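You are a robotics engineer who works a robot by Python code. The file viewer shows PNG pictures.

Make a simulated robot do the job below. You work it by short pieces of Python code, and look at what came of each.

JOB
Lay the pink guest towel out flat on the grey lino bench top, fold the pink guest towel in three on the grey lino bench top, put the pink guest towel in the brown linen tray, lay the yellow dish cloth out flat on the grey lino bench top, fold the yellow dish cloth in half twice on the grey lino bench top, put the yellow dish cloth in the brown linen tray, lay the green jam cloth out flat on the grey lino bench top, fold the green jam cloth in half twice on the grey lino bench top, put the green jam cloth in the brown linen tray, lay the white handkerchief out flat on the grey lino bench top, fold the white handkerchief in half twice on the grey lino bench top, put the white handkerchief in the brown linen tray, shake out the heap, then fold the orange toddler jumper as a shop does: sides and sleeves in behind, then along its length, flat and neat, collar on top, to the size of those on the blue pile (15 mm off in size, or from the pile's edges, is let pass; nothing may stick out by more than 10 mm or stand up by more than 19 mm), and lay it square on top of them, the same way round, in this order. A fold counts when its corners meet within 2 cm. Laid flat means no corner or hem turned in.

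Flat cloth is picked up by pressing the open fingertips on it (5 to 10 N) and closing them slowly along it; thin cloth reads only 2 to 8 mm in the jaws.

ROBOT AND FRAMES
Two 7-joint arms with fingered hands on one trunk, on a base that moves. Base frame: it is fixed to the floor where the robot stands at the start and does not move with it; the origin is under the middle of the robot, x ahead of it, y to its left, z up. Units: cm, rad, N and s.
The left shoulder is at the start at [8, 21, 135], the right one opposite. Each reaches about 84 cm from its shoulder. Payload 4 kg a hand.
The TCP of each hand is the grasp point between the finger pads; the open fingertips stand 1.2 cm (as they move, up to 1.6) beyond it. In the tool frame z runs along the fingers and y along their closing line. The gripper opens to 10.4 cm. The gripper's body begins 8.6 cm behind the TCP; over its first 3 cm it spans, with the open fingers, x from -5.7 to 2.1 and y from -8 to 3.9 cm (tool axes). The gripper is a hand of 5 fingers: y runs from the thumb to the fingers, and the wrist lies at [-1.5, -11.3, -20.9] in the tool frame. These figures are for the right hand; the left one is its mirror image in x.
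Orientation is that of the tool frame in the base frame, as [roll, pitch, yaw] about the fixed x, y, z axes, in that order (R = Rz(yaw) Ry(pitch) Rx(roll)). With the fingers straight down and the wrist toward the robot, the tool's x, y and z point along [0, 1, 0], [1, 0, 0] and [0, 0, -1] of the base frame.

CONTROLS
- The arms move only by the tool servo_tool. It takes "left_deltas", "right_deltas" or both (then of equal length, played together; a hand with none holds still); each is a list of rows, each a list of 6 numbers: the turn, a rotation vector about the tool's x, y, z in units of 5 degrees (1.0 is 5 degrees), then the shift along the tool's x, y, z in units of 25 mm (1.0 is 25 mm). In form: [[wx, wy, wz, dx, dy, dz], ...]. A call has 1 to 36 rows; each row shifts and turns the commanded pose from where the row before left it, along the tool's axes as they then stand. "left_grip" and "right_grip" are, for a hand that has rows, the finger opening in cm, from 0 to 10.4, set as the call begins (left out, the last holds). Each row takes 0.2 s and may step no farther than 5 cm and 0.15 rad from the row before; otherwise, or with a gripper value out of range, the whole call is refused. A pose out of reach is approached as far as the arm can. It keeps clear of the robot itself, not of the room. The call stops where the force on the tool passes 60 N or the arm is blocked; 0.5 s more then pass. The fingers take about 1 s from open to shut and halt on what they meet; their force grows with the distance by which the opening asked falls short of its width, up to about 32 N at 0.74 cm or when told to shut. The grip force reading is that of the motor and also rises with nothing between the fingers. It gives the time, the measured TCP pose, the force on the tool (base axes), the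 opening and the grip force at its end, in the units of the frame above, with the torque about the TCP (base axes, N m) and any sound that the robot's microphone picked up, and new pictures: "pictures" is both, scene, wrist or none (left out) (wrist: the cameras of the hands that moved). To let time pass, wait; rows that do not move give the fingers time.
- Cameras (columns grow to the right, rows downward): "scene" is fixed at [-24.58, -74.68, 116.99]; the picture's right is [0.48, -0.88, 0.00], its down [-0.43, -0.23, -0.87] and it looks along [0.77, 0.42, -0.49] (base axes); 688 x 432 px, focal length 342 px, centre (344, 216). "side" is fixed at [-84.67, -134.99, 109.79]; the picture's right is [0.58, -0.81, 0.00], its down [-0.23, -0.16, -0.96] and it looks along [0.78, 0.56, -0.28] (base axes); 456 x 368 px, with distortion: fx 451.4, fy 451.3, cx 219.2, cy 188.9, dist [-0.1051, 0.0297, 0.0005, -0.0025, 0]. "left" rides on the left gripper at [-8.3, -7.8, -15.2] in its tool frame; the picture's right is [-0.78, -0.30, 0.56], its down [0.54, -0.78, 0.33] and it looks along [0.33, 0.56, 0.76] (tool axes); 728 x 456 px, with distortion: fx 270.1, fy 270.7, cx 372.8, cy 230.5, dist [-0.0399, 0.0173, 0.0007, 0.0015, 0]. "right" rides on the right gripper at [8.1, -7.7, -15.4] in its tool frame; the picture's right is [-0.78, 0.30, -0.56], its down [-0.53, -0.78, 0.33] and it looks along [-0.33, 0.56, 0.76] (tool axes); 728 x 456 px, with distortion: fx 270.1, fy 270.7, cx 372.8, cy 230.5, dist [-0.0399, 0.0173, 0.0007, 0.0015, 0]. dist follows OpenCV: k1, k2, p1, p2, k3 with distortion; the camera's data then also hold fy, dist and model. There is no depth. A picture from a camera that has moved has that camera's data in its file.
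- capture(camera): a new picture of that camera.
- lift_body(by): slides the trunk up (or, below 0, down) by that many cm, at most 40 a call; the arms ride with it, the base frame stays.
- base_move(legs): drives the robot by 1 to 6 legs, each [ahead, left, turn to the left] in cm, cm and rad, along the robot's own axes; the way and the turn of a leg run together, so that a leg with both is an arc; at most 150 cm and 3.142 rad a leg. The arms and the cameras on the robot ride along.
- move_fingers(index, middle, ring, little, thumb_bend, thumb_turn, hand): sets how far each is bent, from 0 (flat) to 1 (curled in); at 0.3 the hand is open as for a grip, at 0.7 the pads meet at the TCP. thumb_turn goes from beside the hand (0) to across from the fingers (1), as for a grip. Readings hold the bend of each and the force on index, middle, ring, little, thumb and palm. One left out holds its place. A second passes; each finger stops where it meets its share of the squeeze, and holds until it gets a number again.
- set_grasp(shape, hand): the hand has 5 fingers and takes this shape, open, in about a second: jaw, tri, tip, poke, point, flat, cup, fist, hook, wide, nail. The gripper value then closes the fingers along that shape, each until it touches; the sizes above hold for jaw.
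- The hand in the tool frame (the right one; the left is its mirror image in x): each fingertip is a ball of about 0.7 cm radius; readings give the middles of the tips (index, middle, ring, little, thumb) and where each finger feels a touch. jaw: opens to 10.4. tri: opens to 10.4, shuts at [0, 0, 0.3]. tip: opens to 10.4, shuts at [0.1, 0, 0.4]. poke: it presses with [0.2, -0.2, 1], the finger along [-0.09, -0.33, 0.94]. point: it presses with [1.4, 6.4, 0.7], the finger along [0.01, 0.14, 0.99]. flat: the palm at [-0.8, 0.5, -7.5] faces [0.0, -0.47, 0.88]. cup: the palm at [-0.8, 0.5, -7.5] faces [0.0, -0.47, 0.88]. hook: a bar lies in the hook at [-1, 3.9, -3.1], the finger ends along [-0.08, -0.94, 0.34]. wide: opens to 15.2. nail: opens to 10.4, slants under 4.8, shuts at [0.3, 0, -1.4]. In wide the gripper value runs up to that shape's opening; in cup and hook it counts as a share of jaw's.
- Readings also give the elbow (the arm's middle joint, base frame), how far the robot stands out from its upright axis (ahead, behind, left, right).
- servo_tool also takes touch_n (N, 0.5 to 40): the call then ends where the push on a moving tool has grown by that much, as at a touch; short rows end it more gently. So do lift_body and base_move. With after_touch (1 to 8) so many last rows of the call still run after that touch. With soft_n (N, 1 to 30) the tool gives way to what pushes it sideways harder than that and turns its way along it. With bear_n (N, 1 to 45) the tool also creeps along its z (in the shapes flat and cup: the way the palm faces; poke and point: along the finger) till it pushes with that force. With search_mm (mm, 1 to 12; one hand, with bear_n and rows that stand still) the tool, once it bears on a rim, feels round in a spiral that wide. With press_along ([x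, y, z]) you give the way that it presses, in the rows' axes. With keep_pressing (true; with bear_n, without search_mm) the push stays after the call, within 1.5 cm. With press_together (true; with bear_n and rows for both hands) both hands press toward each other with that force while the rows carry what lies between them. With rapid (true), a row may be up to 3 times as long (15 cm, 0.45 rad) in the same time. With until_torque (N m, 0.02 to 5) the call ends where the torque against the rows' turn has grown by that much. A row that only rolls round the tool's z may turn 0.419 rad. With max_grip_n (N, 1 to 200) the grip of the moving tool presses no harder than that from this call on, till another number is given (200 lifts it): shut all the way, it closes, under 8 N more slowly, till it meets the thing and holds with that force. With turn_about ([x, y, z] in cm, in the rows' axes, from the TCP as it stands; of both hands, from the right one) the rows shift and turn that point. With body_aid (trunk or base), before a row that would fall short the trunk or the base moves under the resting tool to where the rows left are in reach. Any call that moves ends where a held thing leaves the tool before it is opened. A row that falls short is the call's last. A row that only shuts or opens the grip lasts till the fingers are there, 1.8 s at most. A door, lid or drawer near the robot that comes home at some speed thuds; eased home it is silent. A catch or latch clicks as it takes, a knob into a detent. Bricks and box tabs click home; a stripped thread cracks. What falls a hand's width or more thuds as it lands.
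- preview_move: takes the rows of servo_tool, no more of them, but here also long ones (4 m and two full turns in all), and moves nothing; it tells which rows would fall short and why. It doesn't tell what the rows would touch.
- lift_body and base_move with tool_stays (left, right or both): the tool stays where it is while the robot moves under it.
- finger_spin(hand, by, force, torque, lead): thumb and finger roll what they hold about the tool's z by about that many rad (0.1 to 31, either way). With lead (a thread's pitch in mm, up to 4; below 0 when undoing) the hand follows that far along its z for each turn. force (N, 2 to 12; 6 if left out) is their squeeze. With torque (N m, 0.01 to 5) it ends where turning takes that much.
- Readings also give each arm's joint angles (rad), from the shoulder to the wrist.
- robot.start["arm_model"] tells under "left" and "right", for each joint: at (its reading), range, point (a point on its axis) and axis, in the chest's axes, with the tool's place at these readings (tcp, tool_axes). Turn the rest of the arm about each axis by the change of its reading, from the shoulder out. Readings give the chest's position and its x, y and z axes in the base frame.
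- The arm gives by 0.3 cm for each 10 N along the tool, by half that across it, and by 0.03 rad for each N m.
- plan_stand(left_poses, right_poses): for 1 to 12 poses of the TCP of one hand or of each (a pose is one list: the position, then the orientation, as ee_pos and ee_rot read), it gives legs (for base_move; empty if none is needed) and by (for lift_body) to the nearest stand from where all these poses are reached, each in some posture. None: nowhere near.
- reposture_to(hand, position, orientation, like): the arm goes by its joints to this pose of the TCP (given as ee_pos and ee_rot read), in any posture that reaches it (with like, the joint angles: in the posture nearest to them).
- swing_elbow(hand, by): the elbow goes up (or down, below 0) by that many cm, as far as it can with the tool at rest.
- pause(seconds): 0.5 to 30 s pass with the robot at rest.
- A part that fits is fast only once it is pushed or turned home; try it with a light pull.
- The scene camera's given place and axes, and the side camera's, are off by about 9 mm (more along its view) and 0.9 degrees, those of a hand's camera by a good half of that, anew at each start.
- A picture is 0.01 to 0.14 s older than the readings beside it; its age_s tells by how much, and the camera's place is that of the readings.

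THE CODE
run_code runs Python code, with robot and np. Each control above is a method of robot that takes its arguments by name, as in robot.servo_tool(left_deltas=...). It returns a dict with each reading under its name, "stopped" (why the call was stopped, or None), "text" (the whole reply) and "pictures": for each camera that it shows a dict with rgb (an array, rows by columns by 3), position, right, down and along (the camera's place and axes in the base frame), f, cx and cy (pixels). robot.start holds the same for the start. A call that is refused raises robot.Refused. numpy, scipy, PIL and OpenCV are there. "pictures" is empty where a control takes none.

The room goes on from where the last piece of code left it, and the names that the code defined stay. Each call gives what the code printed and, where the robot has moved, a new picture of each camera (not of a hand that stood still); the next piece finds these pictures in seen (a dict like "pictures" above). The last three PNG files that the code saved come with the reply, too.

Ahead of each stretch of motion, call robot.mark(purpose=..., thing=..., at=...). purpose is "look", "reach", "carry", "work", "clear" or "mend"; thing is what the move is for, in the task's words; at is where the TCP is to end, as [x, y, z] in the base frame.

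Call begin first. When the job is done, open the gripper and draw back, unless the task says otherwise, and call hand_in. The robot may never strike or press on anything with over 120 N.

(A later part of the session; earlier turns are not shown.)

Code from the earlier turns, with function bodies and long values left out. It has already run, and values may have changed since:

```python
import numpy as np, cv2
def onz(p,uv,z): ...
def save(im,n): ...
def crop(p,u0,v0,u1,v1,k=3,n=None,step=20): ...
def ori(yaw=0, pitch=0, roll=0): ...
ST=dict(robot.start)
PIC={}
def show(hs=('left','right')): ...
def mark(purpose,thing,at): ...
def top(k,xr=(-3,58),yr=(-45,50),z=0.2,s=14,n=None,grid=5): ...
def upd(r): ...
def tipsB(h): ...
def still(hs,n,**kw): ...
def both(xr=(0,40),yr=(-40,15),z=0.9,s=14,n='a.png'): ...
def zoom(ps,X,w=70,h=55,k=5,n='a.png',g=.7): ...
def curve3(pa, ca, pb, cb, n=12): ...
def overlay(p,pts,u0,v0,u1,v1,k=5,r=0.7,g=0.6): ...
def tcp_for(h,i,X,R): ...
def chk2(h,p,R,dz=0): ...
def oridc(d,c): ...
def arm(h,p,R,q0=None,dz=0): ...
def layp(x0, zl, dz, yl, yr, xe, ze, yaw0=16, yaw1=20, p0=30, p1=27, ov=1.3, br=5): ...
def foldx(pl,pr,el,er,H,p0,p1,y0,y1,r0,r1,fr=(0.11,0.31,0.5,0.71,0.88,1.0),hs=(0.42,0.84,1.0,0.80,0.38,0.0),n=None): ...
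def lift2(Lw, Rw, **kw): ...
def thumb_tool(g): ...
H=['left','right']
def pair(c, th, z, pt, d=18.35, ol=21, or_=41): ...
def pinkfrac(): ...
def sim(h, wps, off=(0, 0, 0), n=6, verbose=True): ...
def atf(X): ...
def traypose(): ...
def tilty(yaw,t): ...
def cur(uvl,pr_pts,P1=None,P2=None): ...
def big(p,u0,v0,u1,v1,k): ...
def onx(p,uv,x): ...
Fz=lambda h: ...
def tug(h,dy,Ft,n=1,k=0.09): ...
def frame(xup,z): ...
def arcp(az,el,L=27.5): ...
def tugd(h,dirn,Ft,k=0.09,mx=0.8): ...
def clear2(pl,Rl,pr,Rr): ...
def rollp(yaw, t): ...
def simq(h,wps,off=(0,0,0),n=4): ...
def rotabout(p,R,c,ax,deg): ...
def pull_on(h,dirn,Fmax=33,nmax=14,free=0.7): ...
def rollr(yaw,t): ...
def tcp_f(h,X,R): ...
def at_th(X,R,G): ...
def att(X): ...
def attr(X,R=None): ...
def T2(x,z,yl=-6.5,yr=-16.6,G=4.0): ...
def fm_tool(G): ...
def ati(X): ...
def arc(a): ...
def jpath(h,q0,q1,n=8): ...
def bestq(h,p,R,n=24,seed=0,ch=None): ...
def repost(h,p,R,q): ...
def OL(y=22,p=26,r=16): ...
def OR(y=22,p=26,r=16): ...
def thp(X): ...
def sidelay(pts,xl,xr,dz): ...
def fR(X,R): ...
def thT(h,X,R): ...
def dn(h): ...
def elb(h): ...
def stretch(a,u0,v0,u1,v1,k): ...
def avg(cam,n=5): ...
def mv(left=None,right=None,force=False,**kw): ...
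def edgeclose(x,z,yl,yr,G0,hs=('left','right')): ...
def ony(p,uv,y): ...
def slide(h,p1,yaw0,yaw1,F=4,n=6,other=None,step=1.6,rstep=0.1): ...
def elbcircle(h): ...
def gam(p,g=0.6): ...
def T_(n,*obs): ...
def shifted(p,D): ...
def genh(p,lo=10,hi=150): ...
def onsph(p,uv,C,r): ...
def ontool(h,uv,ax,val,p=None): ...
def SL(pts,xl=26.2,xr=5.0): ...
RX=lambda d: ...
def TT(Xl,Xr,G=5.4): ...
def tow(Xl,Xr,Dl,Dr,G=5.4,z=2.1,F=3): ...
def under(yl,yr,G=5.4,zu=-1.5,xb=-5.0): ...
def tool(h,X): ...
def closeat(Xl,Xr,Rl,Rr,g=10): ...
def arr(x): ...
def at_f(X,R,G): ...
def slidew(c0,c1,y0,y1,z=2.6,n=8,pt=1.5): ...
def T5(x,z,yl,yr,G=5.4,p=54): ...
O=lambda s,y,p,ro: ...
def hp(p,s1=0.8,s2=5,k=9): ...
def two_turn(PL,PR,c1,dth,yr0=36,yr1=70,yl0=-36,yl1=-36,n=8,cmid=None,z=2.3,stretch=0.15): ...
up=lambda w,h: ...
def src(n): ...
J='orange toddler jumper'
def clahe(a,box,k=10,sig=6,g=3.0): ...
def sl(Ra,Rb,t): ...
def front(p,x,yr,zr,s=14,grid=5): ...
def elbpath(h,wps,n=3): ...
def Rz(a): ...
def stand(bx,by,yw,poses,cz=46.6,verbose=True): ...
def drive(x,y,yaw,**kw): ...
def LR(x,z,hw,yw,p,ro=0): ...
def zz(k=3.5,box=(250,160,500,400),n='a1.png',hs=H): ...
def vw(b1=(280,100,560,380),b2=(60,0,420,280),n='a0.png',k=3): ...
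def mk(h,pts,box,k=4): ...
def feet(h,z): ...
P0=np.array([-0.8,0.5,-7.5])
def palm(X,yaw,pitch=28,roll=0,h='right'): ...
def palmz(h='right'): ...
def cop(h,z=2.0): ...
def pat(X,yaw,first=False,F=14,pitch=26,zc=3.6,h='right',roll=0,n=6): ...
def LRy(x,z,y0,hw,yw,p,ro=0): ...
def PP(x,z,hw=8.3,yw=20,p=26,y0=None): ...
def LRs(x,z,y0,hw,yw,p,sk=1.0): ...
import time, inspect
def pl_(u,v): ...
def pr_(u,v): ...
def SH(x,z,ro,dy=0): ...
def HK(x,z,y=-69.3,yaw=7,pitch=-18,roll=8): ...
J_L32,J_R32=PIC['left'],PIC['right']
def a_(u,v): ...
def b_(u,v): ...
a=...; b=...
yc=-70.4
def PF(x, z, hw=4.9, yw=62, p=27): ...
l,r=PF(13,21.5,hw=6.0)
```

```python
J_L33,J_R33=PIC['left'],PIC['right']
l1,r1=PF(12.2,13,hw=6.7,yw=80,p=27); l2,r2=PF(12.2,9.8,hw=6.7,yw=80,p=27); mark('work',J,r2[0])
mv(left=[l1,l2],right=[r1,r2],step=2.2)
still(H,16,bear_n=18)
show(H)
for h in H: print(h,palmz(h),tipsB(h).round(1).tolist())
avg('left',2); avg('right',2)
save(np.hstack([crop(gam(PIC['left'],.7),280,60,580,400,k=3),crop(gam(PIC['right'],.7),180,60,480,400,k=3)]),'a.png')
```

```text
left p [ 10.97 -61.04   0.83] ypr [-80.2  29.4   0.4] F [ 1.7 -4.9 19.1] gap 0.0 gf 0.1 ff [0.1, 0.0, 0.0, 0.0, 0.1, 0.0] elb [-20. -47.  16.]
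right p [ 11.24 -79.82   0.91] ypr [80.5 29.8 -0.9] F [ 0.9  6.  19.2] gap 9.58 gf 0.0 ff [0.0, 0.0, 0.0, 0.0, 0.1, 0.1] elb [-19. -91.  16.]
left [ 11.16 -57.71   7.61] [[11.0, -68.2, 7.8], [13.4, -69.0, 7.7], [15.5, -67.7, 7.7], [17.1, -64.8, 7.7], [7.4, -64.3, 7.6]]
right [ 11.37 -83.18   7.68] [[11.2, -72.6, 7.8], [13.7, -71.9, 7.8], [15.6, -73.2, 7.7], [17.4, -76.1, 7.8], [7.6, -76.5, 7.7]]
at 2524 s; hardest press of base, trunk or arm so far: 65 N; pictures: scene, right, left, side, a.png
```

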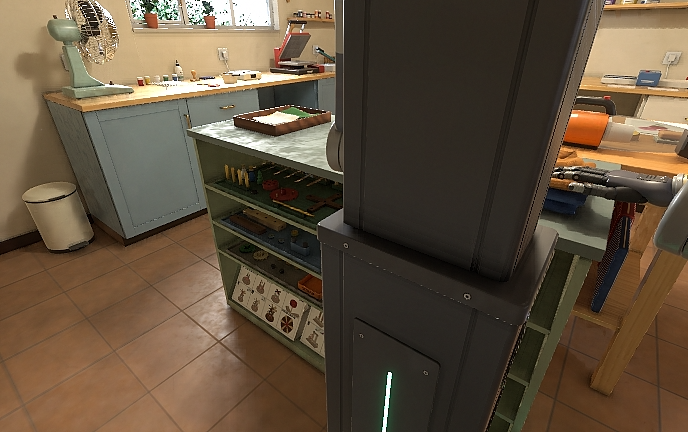

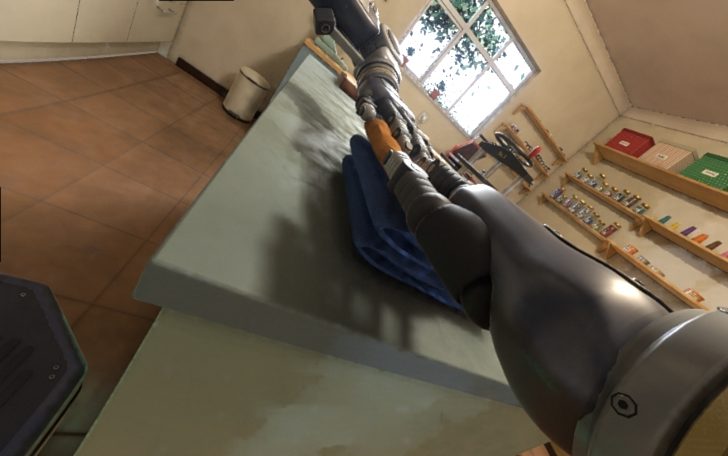

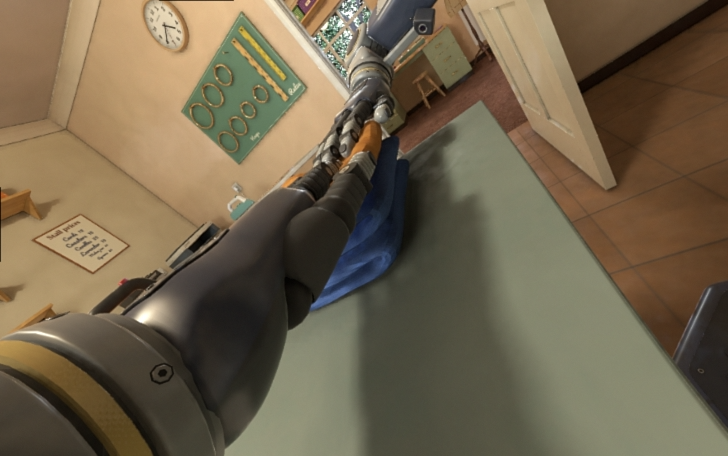

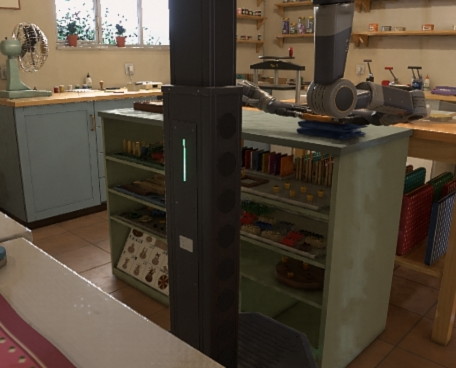

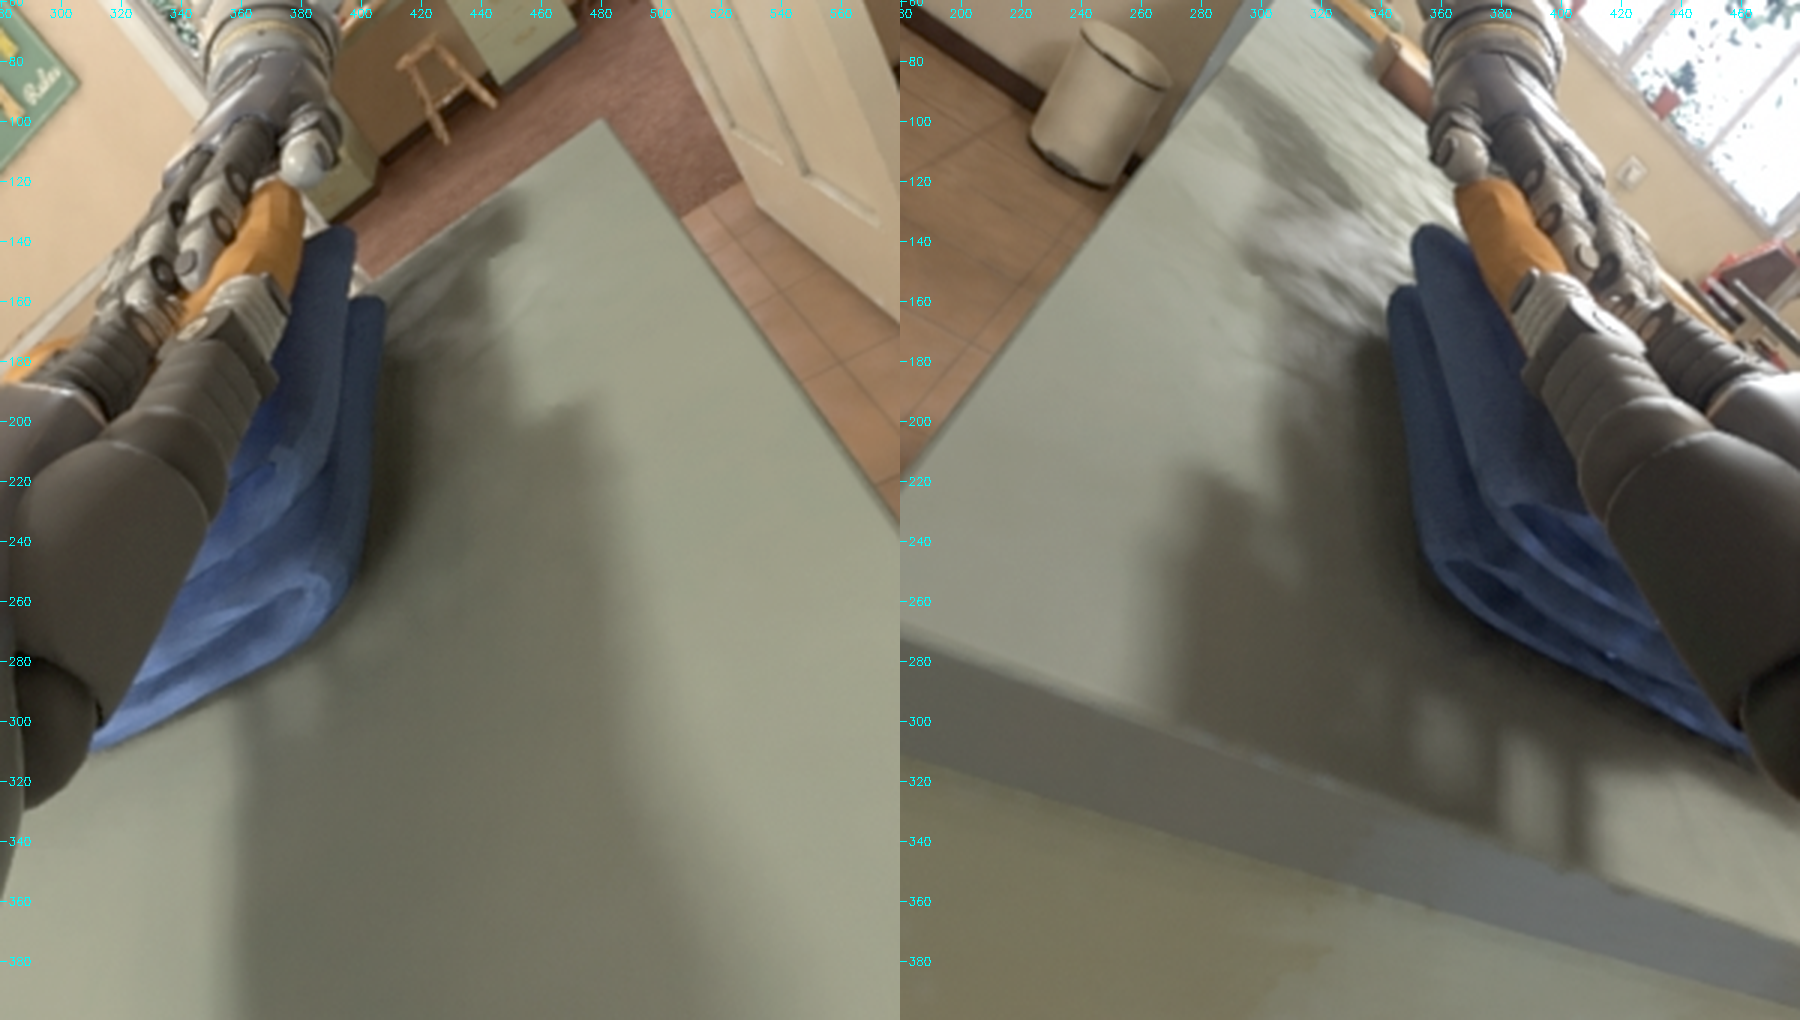

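```python
W=[PF(12.4,12,hw=6.7,yw=80,p=27),PF(17,13.2,hw=6.6,yw=79,p=27),PF(20.4,12,hw=6.4,yw=78,p=27),PF(20.4,9.6,hw=6.4,yw=78,p=27)]
mark('work',J,W[-1][1][0])
mv(left=[w[0] for w in W],right=[w[1] for w in W],step=2.0)
still(H,14,bear_n=16)
show(H)
for h in H: print(h,palmz(h),tipsB(h).round(1).tolist())
W=[PF(20.4,12.5,hw=6.6,yw=78,p=27),PF(20,17,hw=9.5,yw=78,p=24)]
mark('clear',J,W[-1][1][0])
mv(left=[w[0] for w in W],right=[w[1] for w in W],step=2.2)
avg('left',4); avg('right',4); J_L34,J_R34=PIC['left'],PIC['right']
save(np.hstack([crop(gam(PIC['left'],.7),330,110,630,410,k=3),crop(gam(PIC['right'],.7),130,110,430,410,k=3)]),'a.png')
both((4,32),(-84,-56),z=7.5,s=26,n='b.png')
```

```text
!! left off by 0.77 | []
!! right off by 0.65 | []
left p [ 19.1  -61.21   1.19] ypr [-78.3  26.7   0.3] F [ 0.9 -4.9 16.5] gap 9.56 gf 0.1 ff [0.1, 0.0, 0.1, 0.0, 0.0, 0.1] elb [-13. -45.  18.]
right p [ 18.78 -79.68   0.98] ypr [77.5 26.1  0.8] F [ 0.4  3.  17.3] gap 0.0 gf 0.1 ff [0.0, 0.0, 0.0, 0.1, 0.0, 0.0] elb [-13. -92.  18.]
left [ 19.25 -58.2    8.12] [[19.4, -68.7, 7.7], [21.9, -69.4, 7.7], [23.9, -67.9, 7.7], [25.4, -65.1, 7.8], [15.7, -64.9, 7.9]]
right [ 19.04 -82.65   7.92] [[19.3, -72.1, 7.5], [21.7, -71.5, 7.4], [23.6, -72.8, 7.4], [25.3, -75.8, 7.6], [15.5, -75.9, 7.7]]
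!! left off by 0.68 | []
at 2533 s; hardest press of base, trunk or arm so far: 65 N; pictures: scene, right, left, side, a.png, b.png
```

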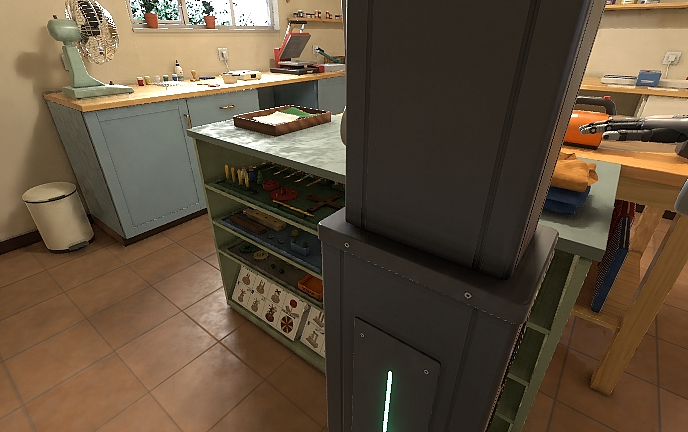

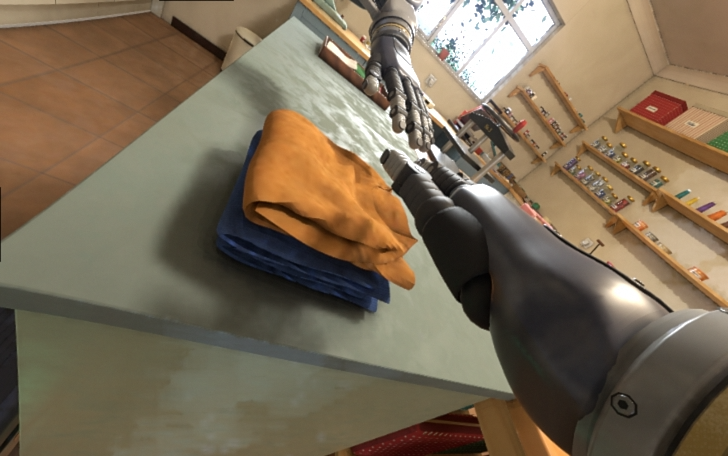

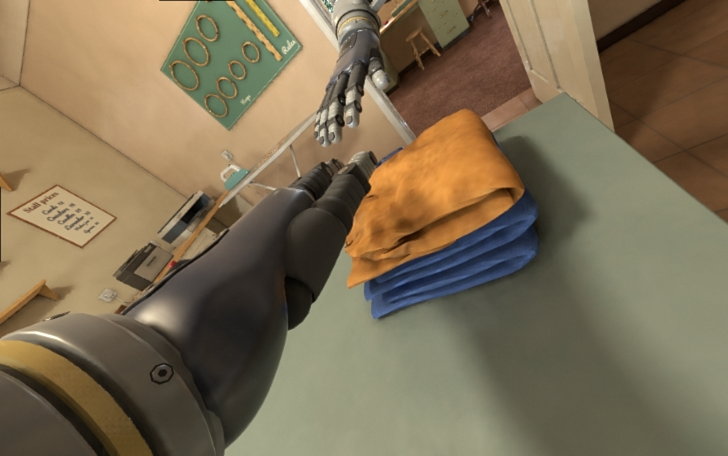

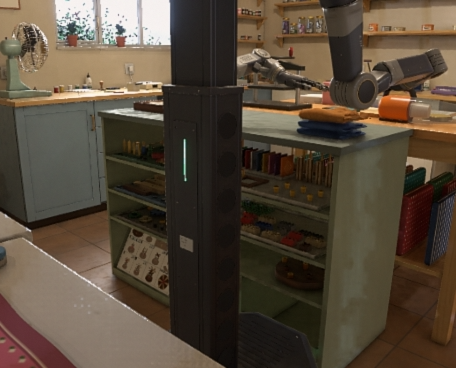

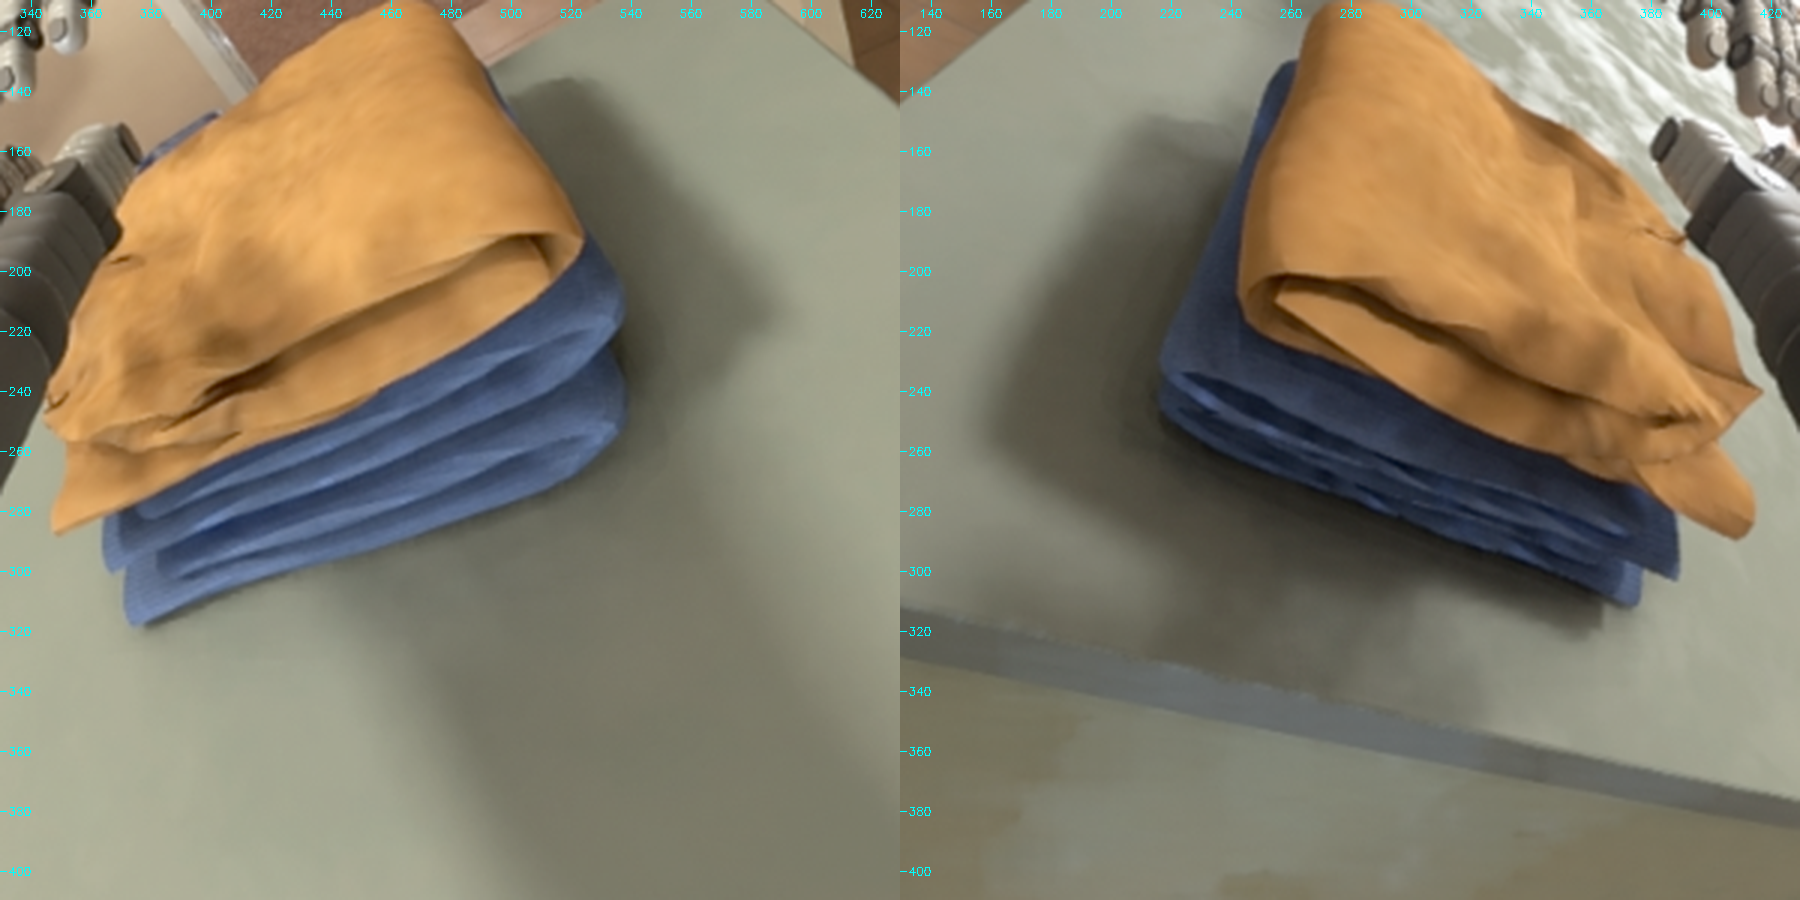

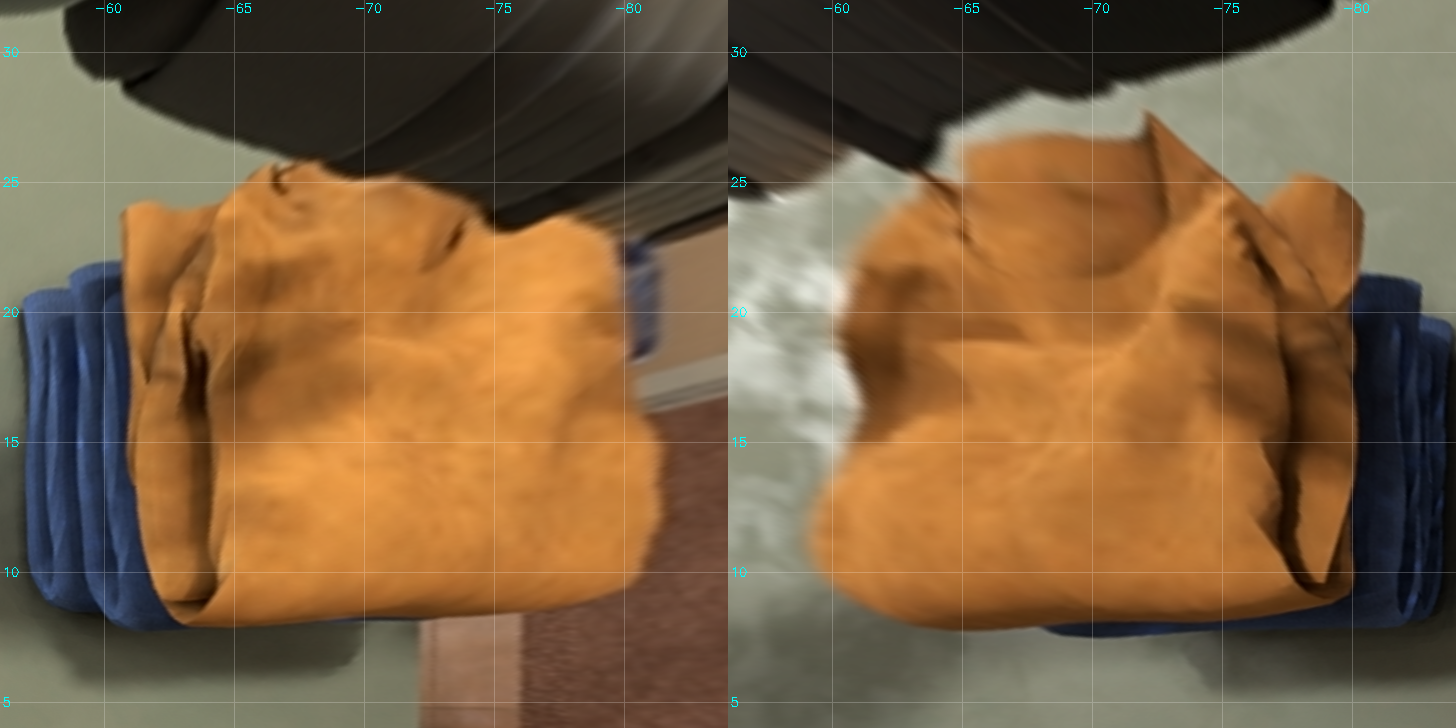

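```python
l,r=PF(27,25,hw=9.5,yw=76,p=12); mark('look',J,r[0])
mv(left=[l],right=[r],step=3)
avg('left',4); avg('right',4); J_L35,J_R35=PIC['left'],PIC['right']
print(J_L35['position'] if 'position' in J_L35 else '', J_R35['position'])
save(np.hstack([np.vstack([top(gam(J_L35,.7),(5,29),(-83,-57),z=z,s=22,grid=2),top(gam(J_R35,.7),(5,29),(-83,-57),z=z,s=22,grid=2)]) for z in (5,7,9)]),'b.png')
```

```text
[ 14.82928827 -47.95466136  31.52957354] [ 14.47600396 -92.41040443  30.8239111 ]
at 2535 s; hardest press of base, trunk or arm so far: 65 N; pictures: scene, right, left, side, b.png
```

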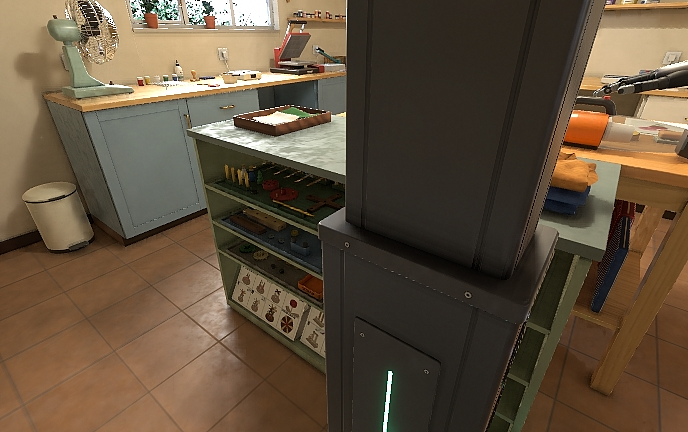

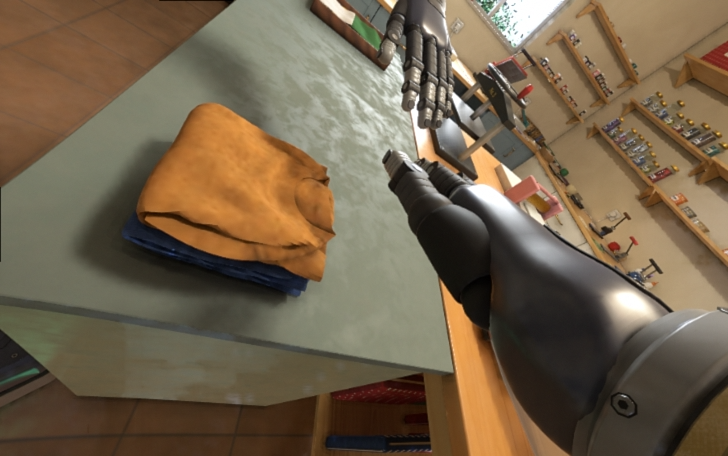

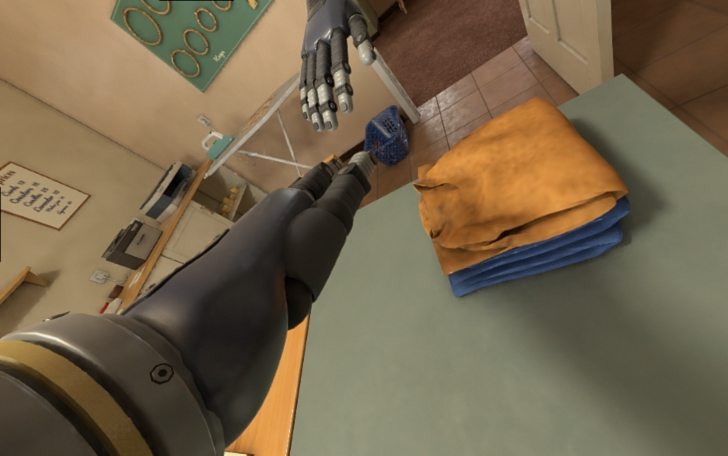

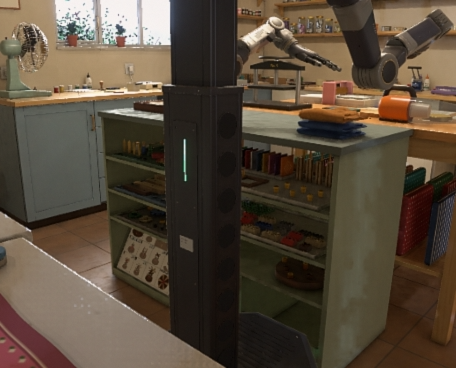

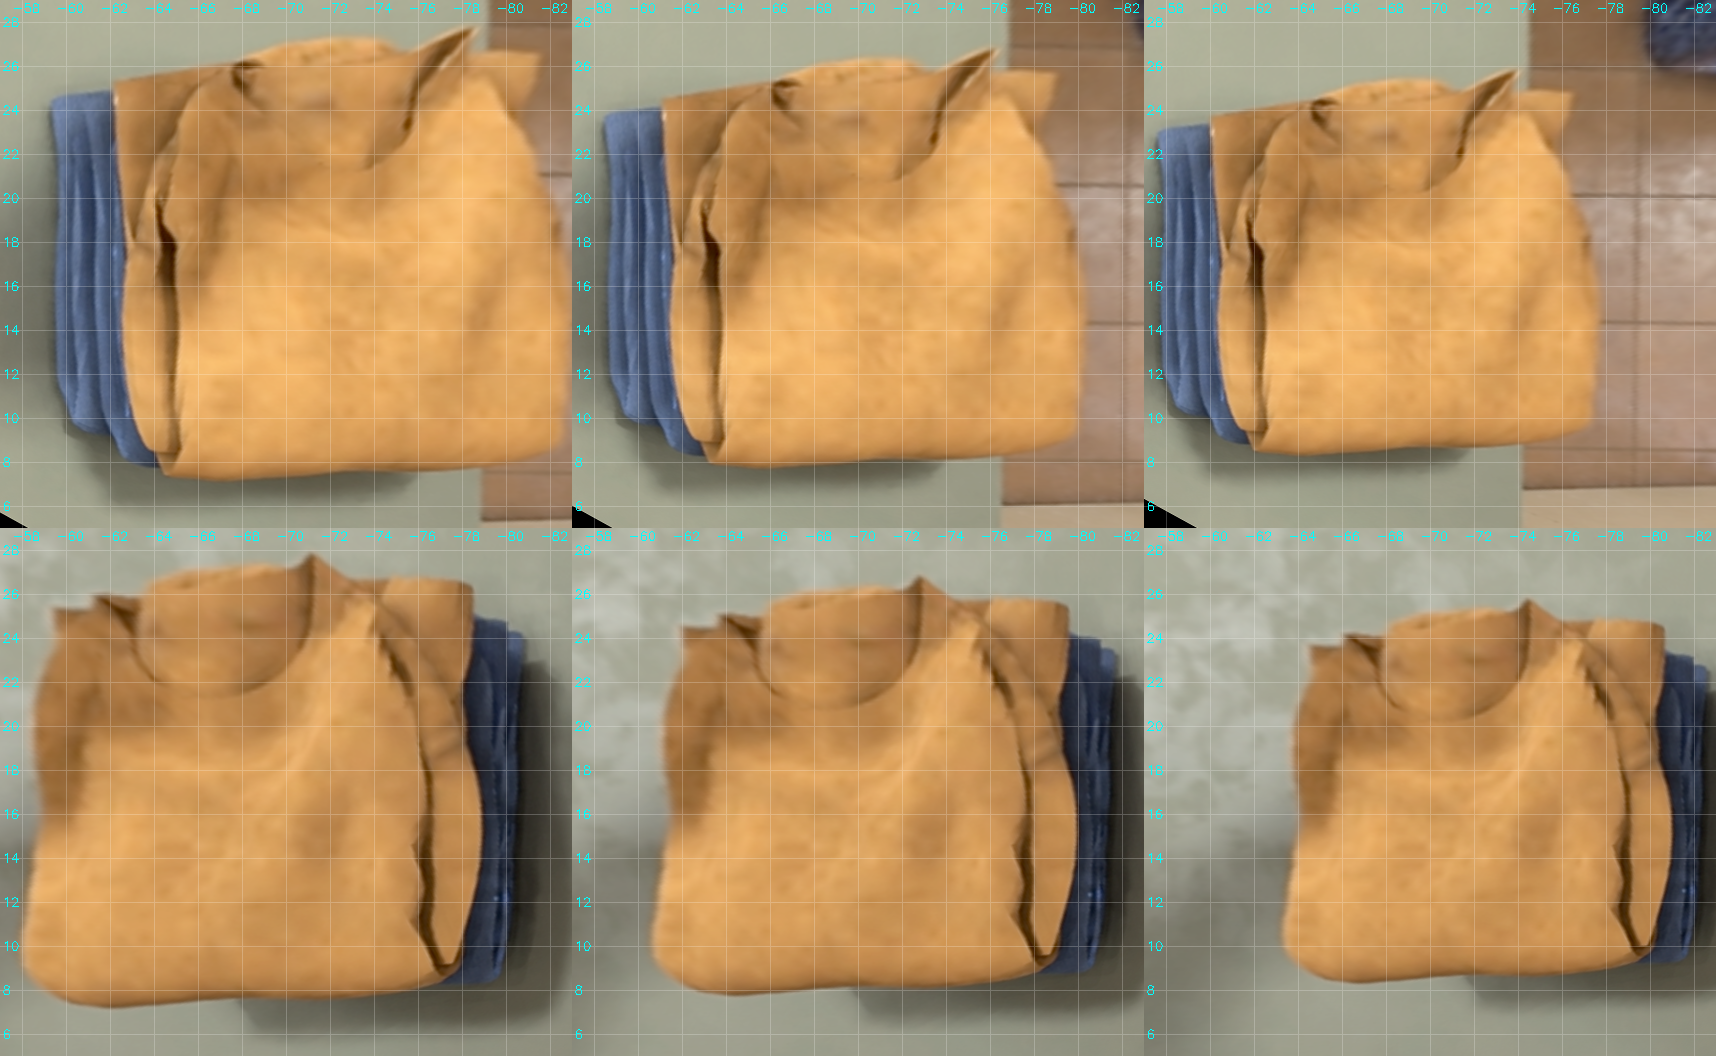

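```python
a=crop(gam(J_L35,.65),400,85,650,305,k=4); b=crop(gam(J_R35,.6),110,85,360,305,k=4)
save(np.hstack([a,b]),'a.png')
```

```text
at 2535 s; hardest press of base, trunk or arm so far: 65 N; pictures: a.png
```

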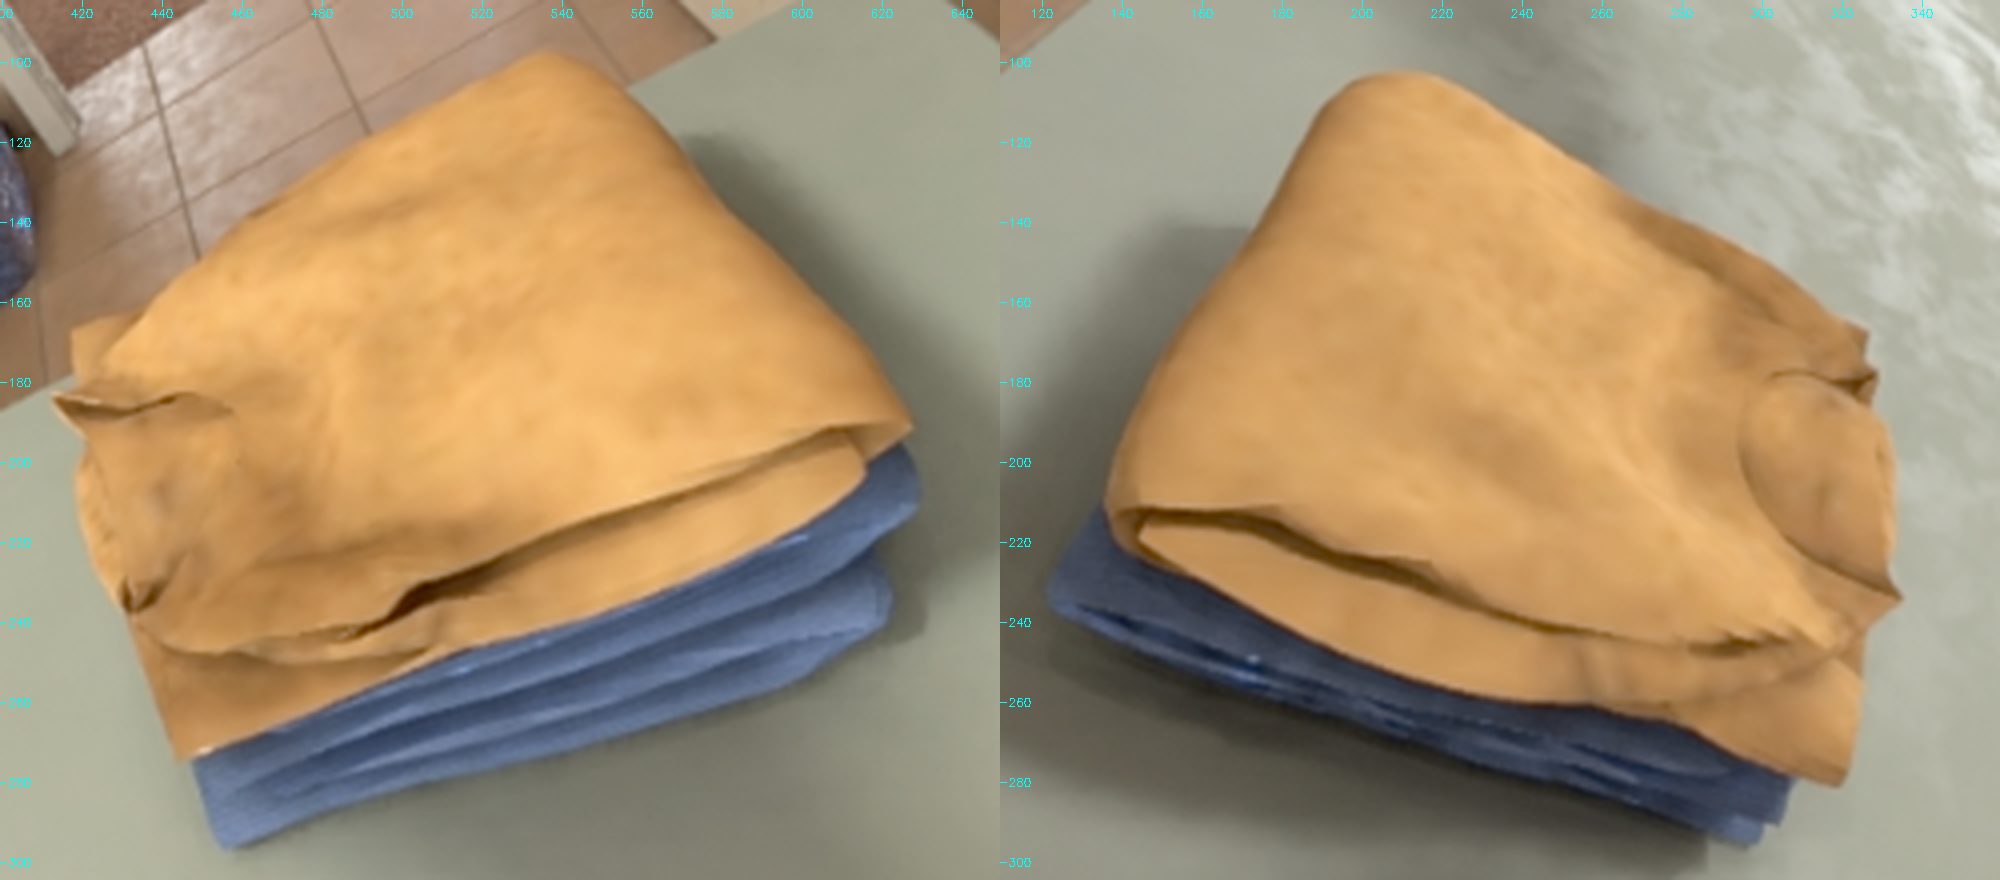

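```python
a_=lambda u,v:(400+u/4-.38,85+v/4-.38); b_=lambda u,v:(110+(u-1000)/4-.38,85+v/4-.38)
c_=lambda u,v:(330+u/3-.33,110+v/3-.33); d_=lambda u,v:(130+(u-900)/3-.33,110+v/3-.33)
T_('hemL',(J_L35,a_(180,762)),(J_R35,b_(1868,330)),(J_L34,c_(56,535)))
T_('hemR',(J_L35,a_(71,329)),(J_R35,b_(1843,785)),(J_R34,d_(1745,540)))
T_('Rcollar',(J_L35,a_(52,399)),(J_R35,b_(1902,599)),(J_R34,d_(1764,392)))
T_('Lcollar',(J_L35,a_(130,610)),(J_R35,b_(1877,376)))
T_('spot',(J_L35,a_(160,500)),(J_R35,b_(1838,400)))
T_('blueTopFarR',(J_R35,b_(1779,825)),(J_R34,d_(1677,579)))
T_('blueLowFarR',(J_R35,b_(1757,846)),(J_R34,d_(1638,605)))
T_('blueTopNearR',(J_R35,b_(1052,603)),(J_R34,d_(1166,370)))
T_('blueLowFarL',(J_L35,a_(228,850)),(J_L34,c_(134,628)))
T_('blueTopNearL',(J_L35,a_(917,510)),(J_L34,c_(622,318)))
T_('blueLowNearL',(J_L35,a_(888,618)),(J_L34,c_(624,425)))
T_('foldL',(J_L35,a_(914,428)),(J_L34,c_(585,238)))
T_('foldR',(J_R35,b_(1108,510)),(J_R34,d_(1243,297)))
T_('sleeveRnear',(J_R35,b_(1139,540)),(J_R34,d_(1275,304)))
print('blueTopFarL',[onz(J_L34,c_(112,573),z).round(1) for z in (3.5,4,4.5)])
print('nose',[onz(J_R35,b_(1895,480),z).round(1) for z in (7,7.5,8)],[onz(J_L35,a_(77,490),z).round(1) for z in (7,7.5,8)])
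for n,uv in [('R sleeve',(1400,664)),('R sleeve2',(1500,695))]: print(n,[onz(J_R35,b_(*uv),z).round(1) for z in (6.8,7.2,7.6)])
print('front edge R',[onz(J_R35,b_(1250,508),z).round(1) for z in (8.5,9,9.5)],[onz(J_R34,d_(1358,277),z).round(1) for z in (8.5,9,9.5)])
print('front edge L',[onz(J_L35,a_(820,428),z).round(1) for z in (8.5,9,9.5)],[onz(J_L34,c_(510,234),z).round(1) for z in (8.5,9,9.5)])
```

```text
hemL [ 24.7 -61.4   6.6] [0.11, 0.05, 0.12]
hemR [ 25.7 -79.3   6.7] [0.15, 0.05, 0.17]
Rcollar [ 25.9 -74.1   8.7] [0.02, 0.04, 0.04]
Lcollar [ 24.6 -65.3   8.2] [0.05, 0.05]
spot [ 23.  -68.    8.8] [0.05, 0.05]
blueTopFarR [ 25.3 -79.2   3.5] [0.08, 0.08]
blueLowFarR [ 25.7 -78.8   0.9] [0.1, 0.1]
blueTopNearR [  8.4 -79.1   4.2] [0.08, 0.08]
blueLowFarL [ 25.5 -60.7   1.7] [0.03, 0.03]
blueTopNearL [  8.1 -62.7   4.9] [0.13, 0.13]
blueLowNearL [  9.1 -61.8   2.2] [0.08, 0.08]
foldL [  8.  -63.    7.5] [0.1, 0.1]
foldR [  9.  -78.2   6.6] [0.1, 0.1]
sleeveRnear [  9.7 -78.9   7.3] [0.06, 0.06]
blueTopFarL [array([ 25.1, -61.9,   3.5]), array([ 24.7, -61.5,   4. ]), array([ 24.2, -61.1,   4.5])]
nose [array([ 26.2, -68.3,   7. ]), array([ 25.9, -68.8,   7.5]), array([ 25.7, -69.3,   8. ])] [array([ 26.3, -71.5,   7. ]), array([ 26.1, -71. ,   7.5]), array([ 25.8, -70.5,   8. ])]
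R sleeve [array([ 14.9, -79.6,   6.8]), array([ 14.8, -79.8,   7.2]), array([ 14.8, -80. ,   7.6])]
R sleeve2 [array([ 17. , -79.6,   6.8]), array([ 16.9, -79.8,   7.2]), array([ 16.9, -80.1,   7.6])]
front edge R [array([ 11.2, -78.2,   8.5]), array([ 11.3, -78.5,   9. ]), array([ 11.4, -78.8,   9.5])] [array([ 11. , -78.1,   8.5]), array([ 10.9, -78.7,   9. ]), array([ 10.7, -79.4,   9.5])]
front edge L [array([  9.6, -63. ,   8.5]), array([  9.7, -62.7,   9. ]), array([  9.8, -62.3,   9.5])] [array([  9.3, -63.1,   8.5]), array([  9.2, -62.5,   9. ]), array([  9.2, -61.9,   9.5])]
at 2535 s; hardest press of base, trunk or arm so far: 65 N; pictures: none, as the robot has not moved
```

```python
MTS={h:np.array(ST[h+'_fingertips'])[1] for h in H}; print(MTS)
def FT(h,x,y,z,yw=86,p=26):
    s=1 if h=='left' else -1; R=ori(-s*yw,p,0); return np.array([x,y,z],float)-R@MTS[h],R
mark('work',J,FT('right',15.2,-81.4,7.3)[0])
mv(left=[FT('left',16,-59.0,13,82,22),FT('left',13.8,-59.6,7.35)],right=[FT('right',17,-82,13,82,22),FT('right',15.2,-81.5,7.3)],step=3)
still(H,2)
show(H)
for h in H: print(h,palmz(h),tipsB(h).round(2).tolist())
avg('left',2); avg('right',2); avg('scene',3)
save(np.hstack([crop(gam(PIC['left'],.7),250,40,450,240,k=4),crop(gam(PIC['right'],.7),310,40,510,240,k=4)]),'a.png')
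save(crop(gam(PIC['scene'],.7),535,135,635,215,k=8),'b.png')
```

```text
{'left': array([ 1.11, 10.64, -1.94]), 'right': array([-0.94, 10.6 , -1.96])}
left p [ 11.79 -51.07   0.94] ypr [-85.9  25.7  -0. ] F [-0.4 -1.3  0.3] gap 0.0 gf 0.0 ff [0.0, 0.1, 0.0, 0.0, 0.1, 0.0] elb [-16. -44.  17.]
right p [ 13.62 -89.99   0.85] ypr [85.4 26.   0.1] F [ 0.4  0.9 -0.7] gap 0.0 gf 0.0 ff [0.0, 0.1, 0.1, 0.1, 0.0, 0.1] elb [-12. -95.  18.]
left [ 12.38 -48.22   7.91] [[11.08, -58.78, 7.3], [13.52, -59.72, 7.3], [15.63, -58.54, 7.2], [17.59, -55.88, 7.45], [7.92, -54.34, 7.65]]
right [ 14.19 -92.88   7.81] [[13.02, -82.35, 7.31], [15.25, -81.42, 7.26], [17.61, -82.45, 7.36], [19.51, -85.21, 7.55], [9.77, -86.62, 7.6]]
at 2538 s; hardest press of base, trunk or arm so far: 65 N; pictures: scene, right, left, side, a.png, b.png
```

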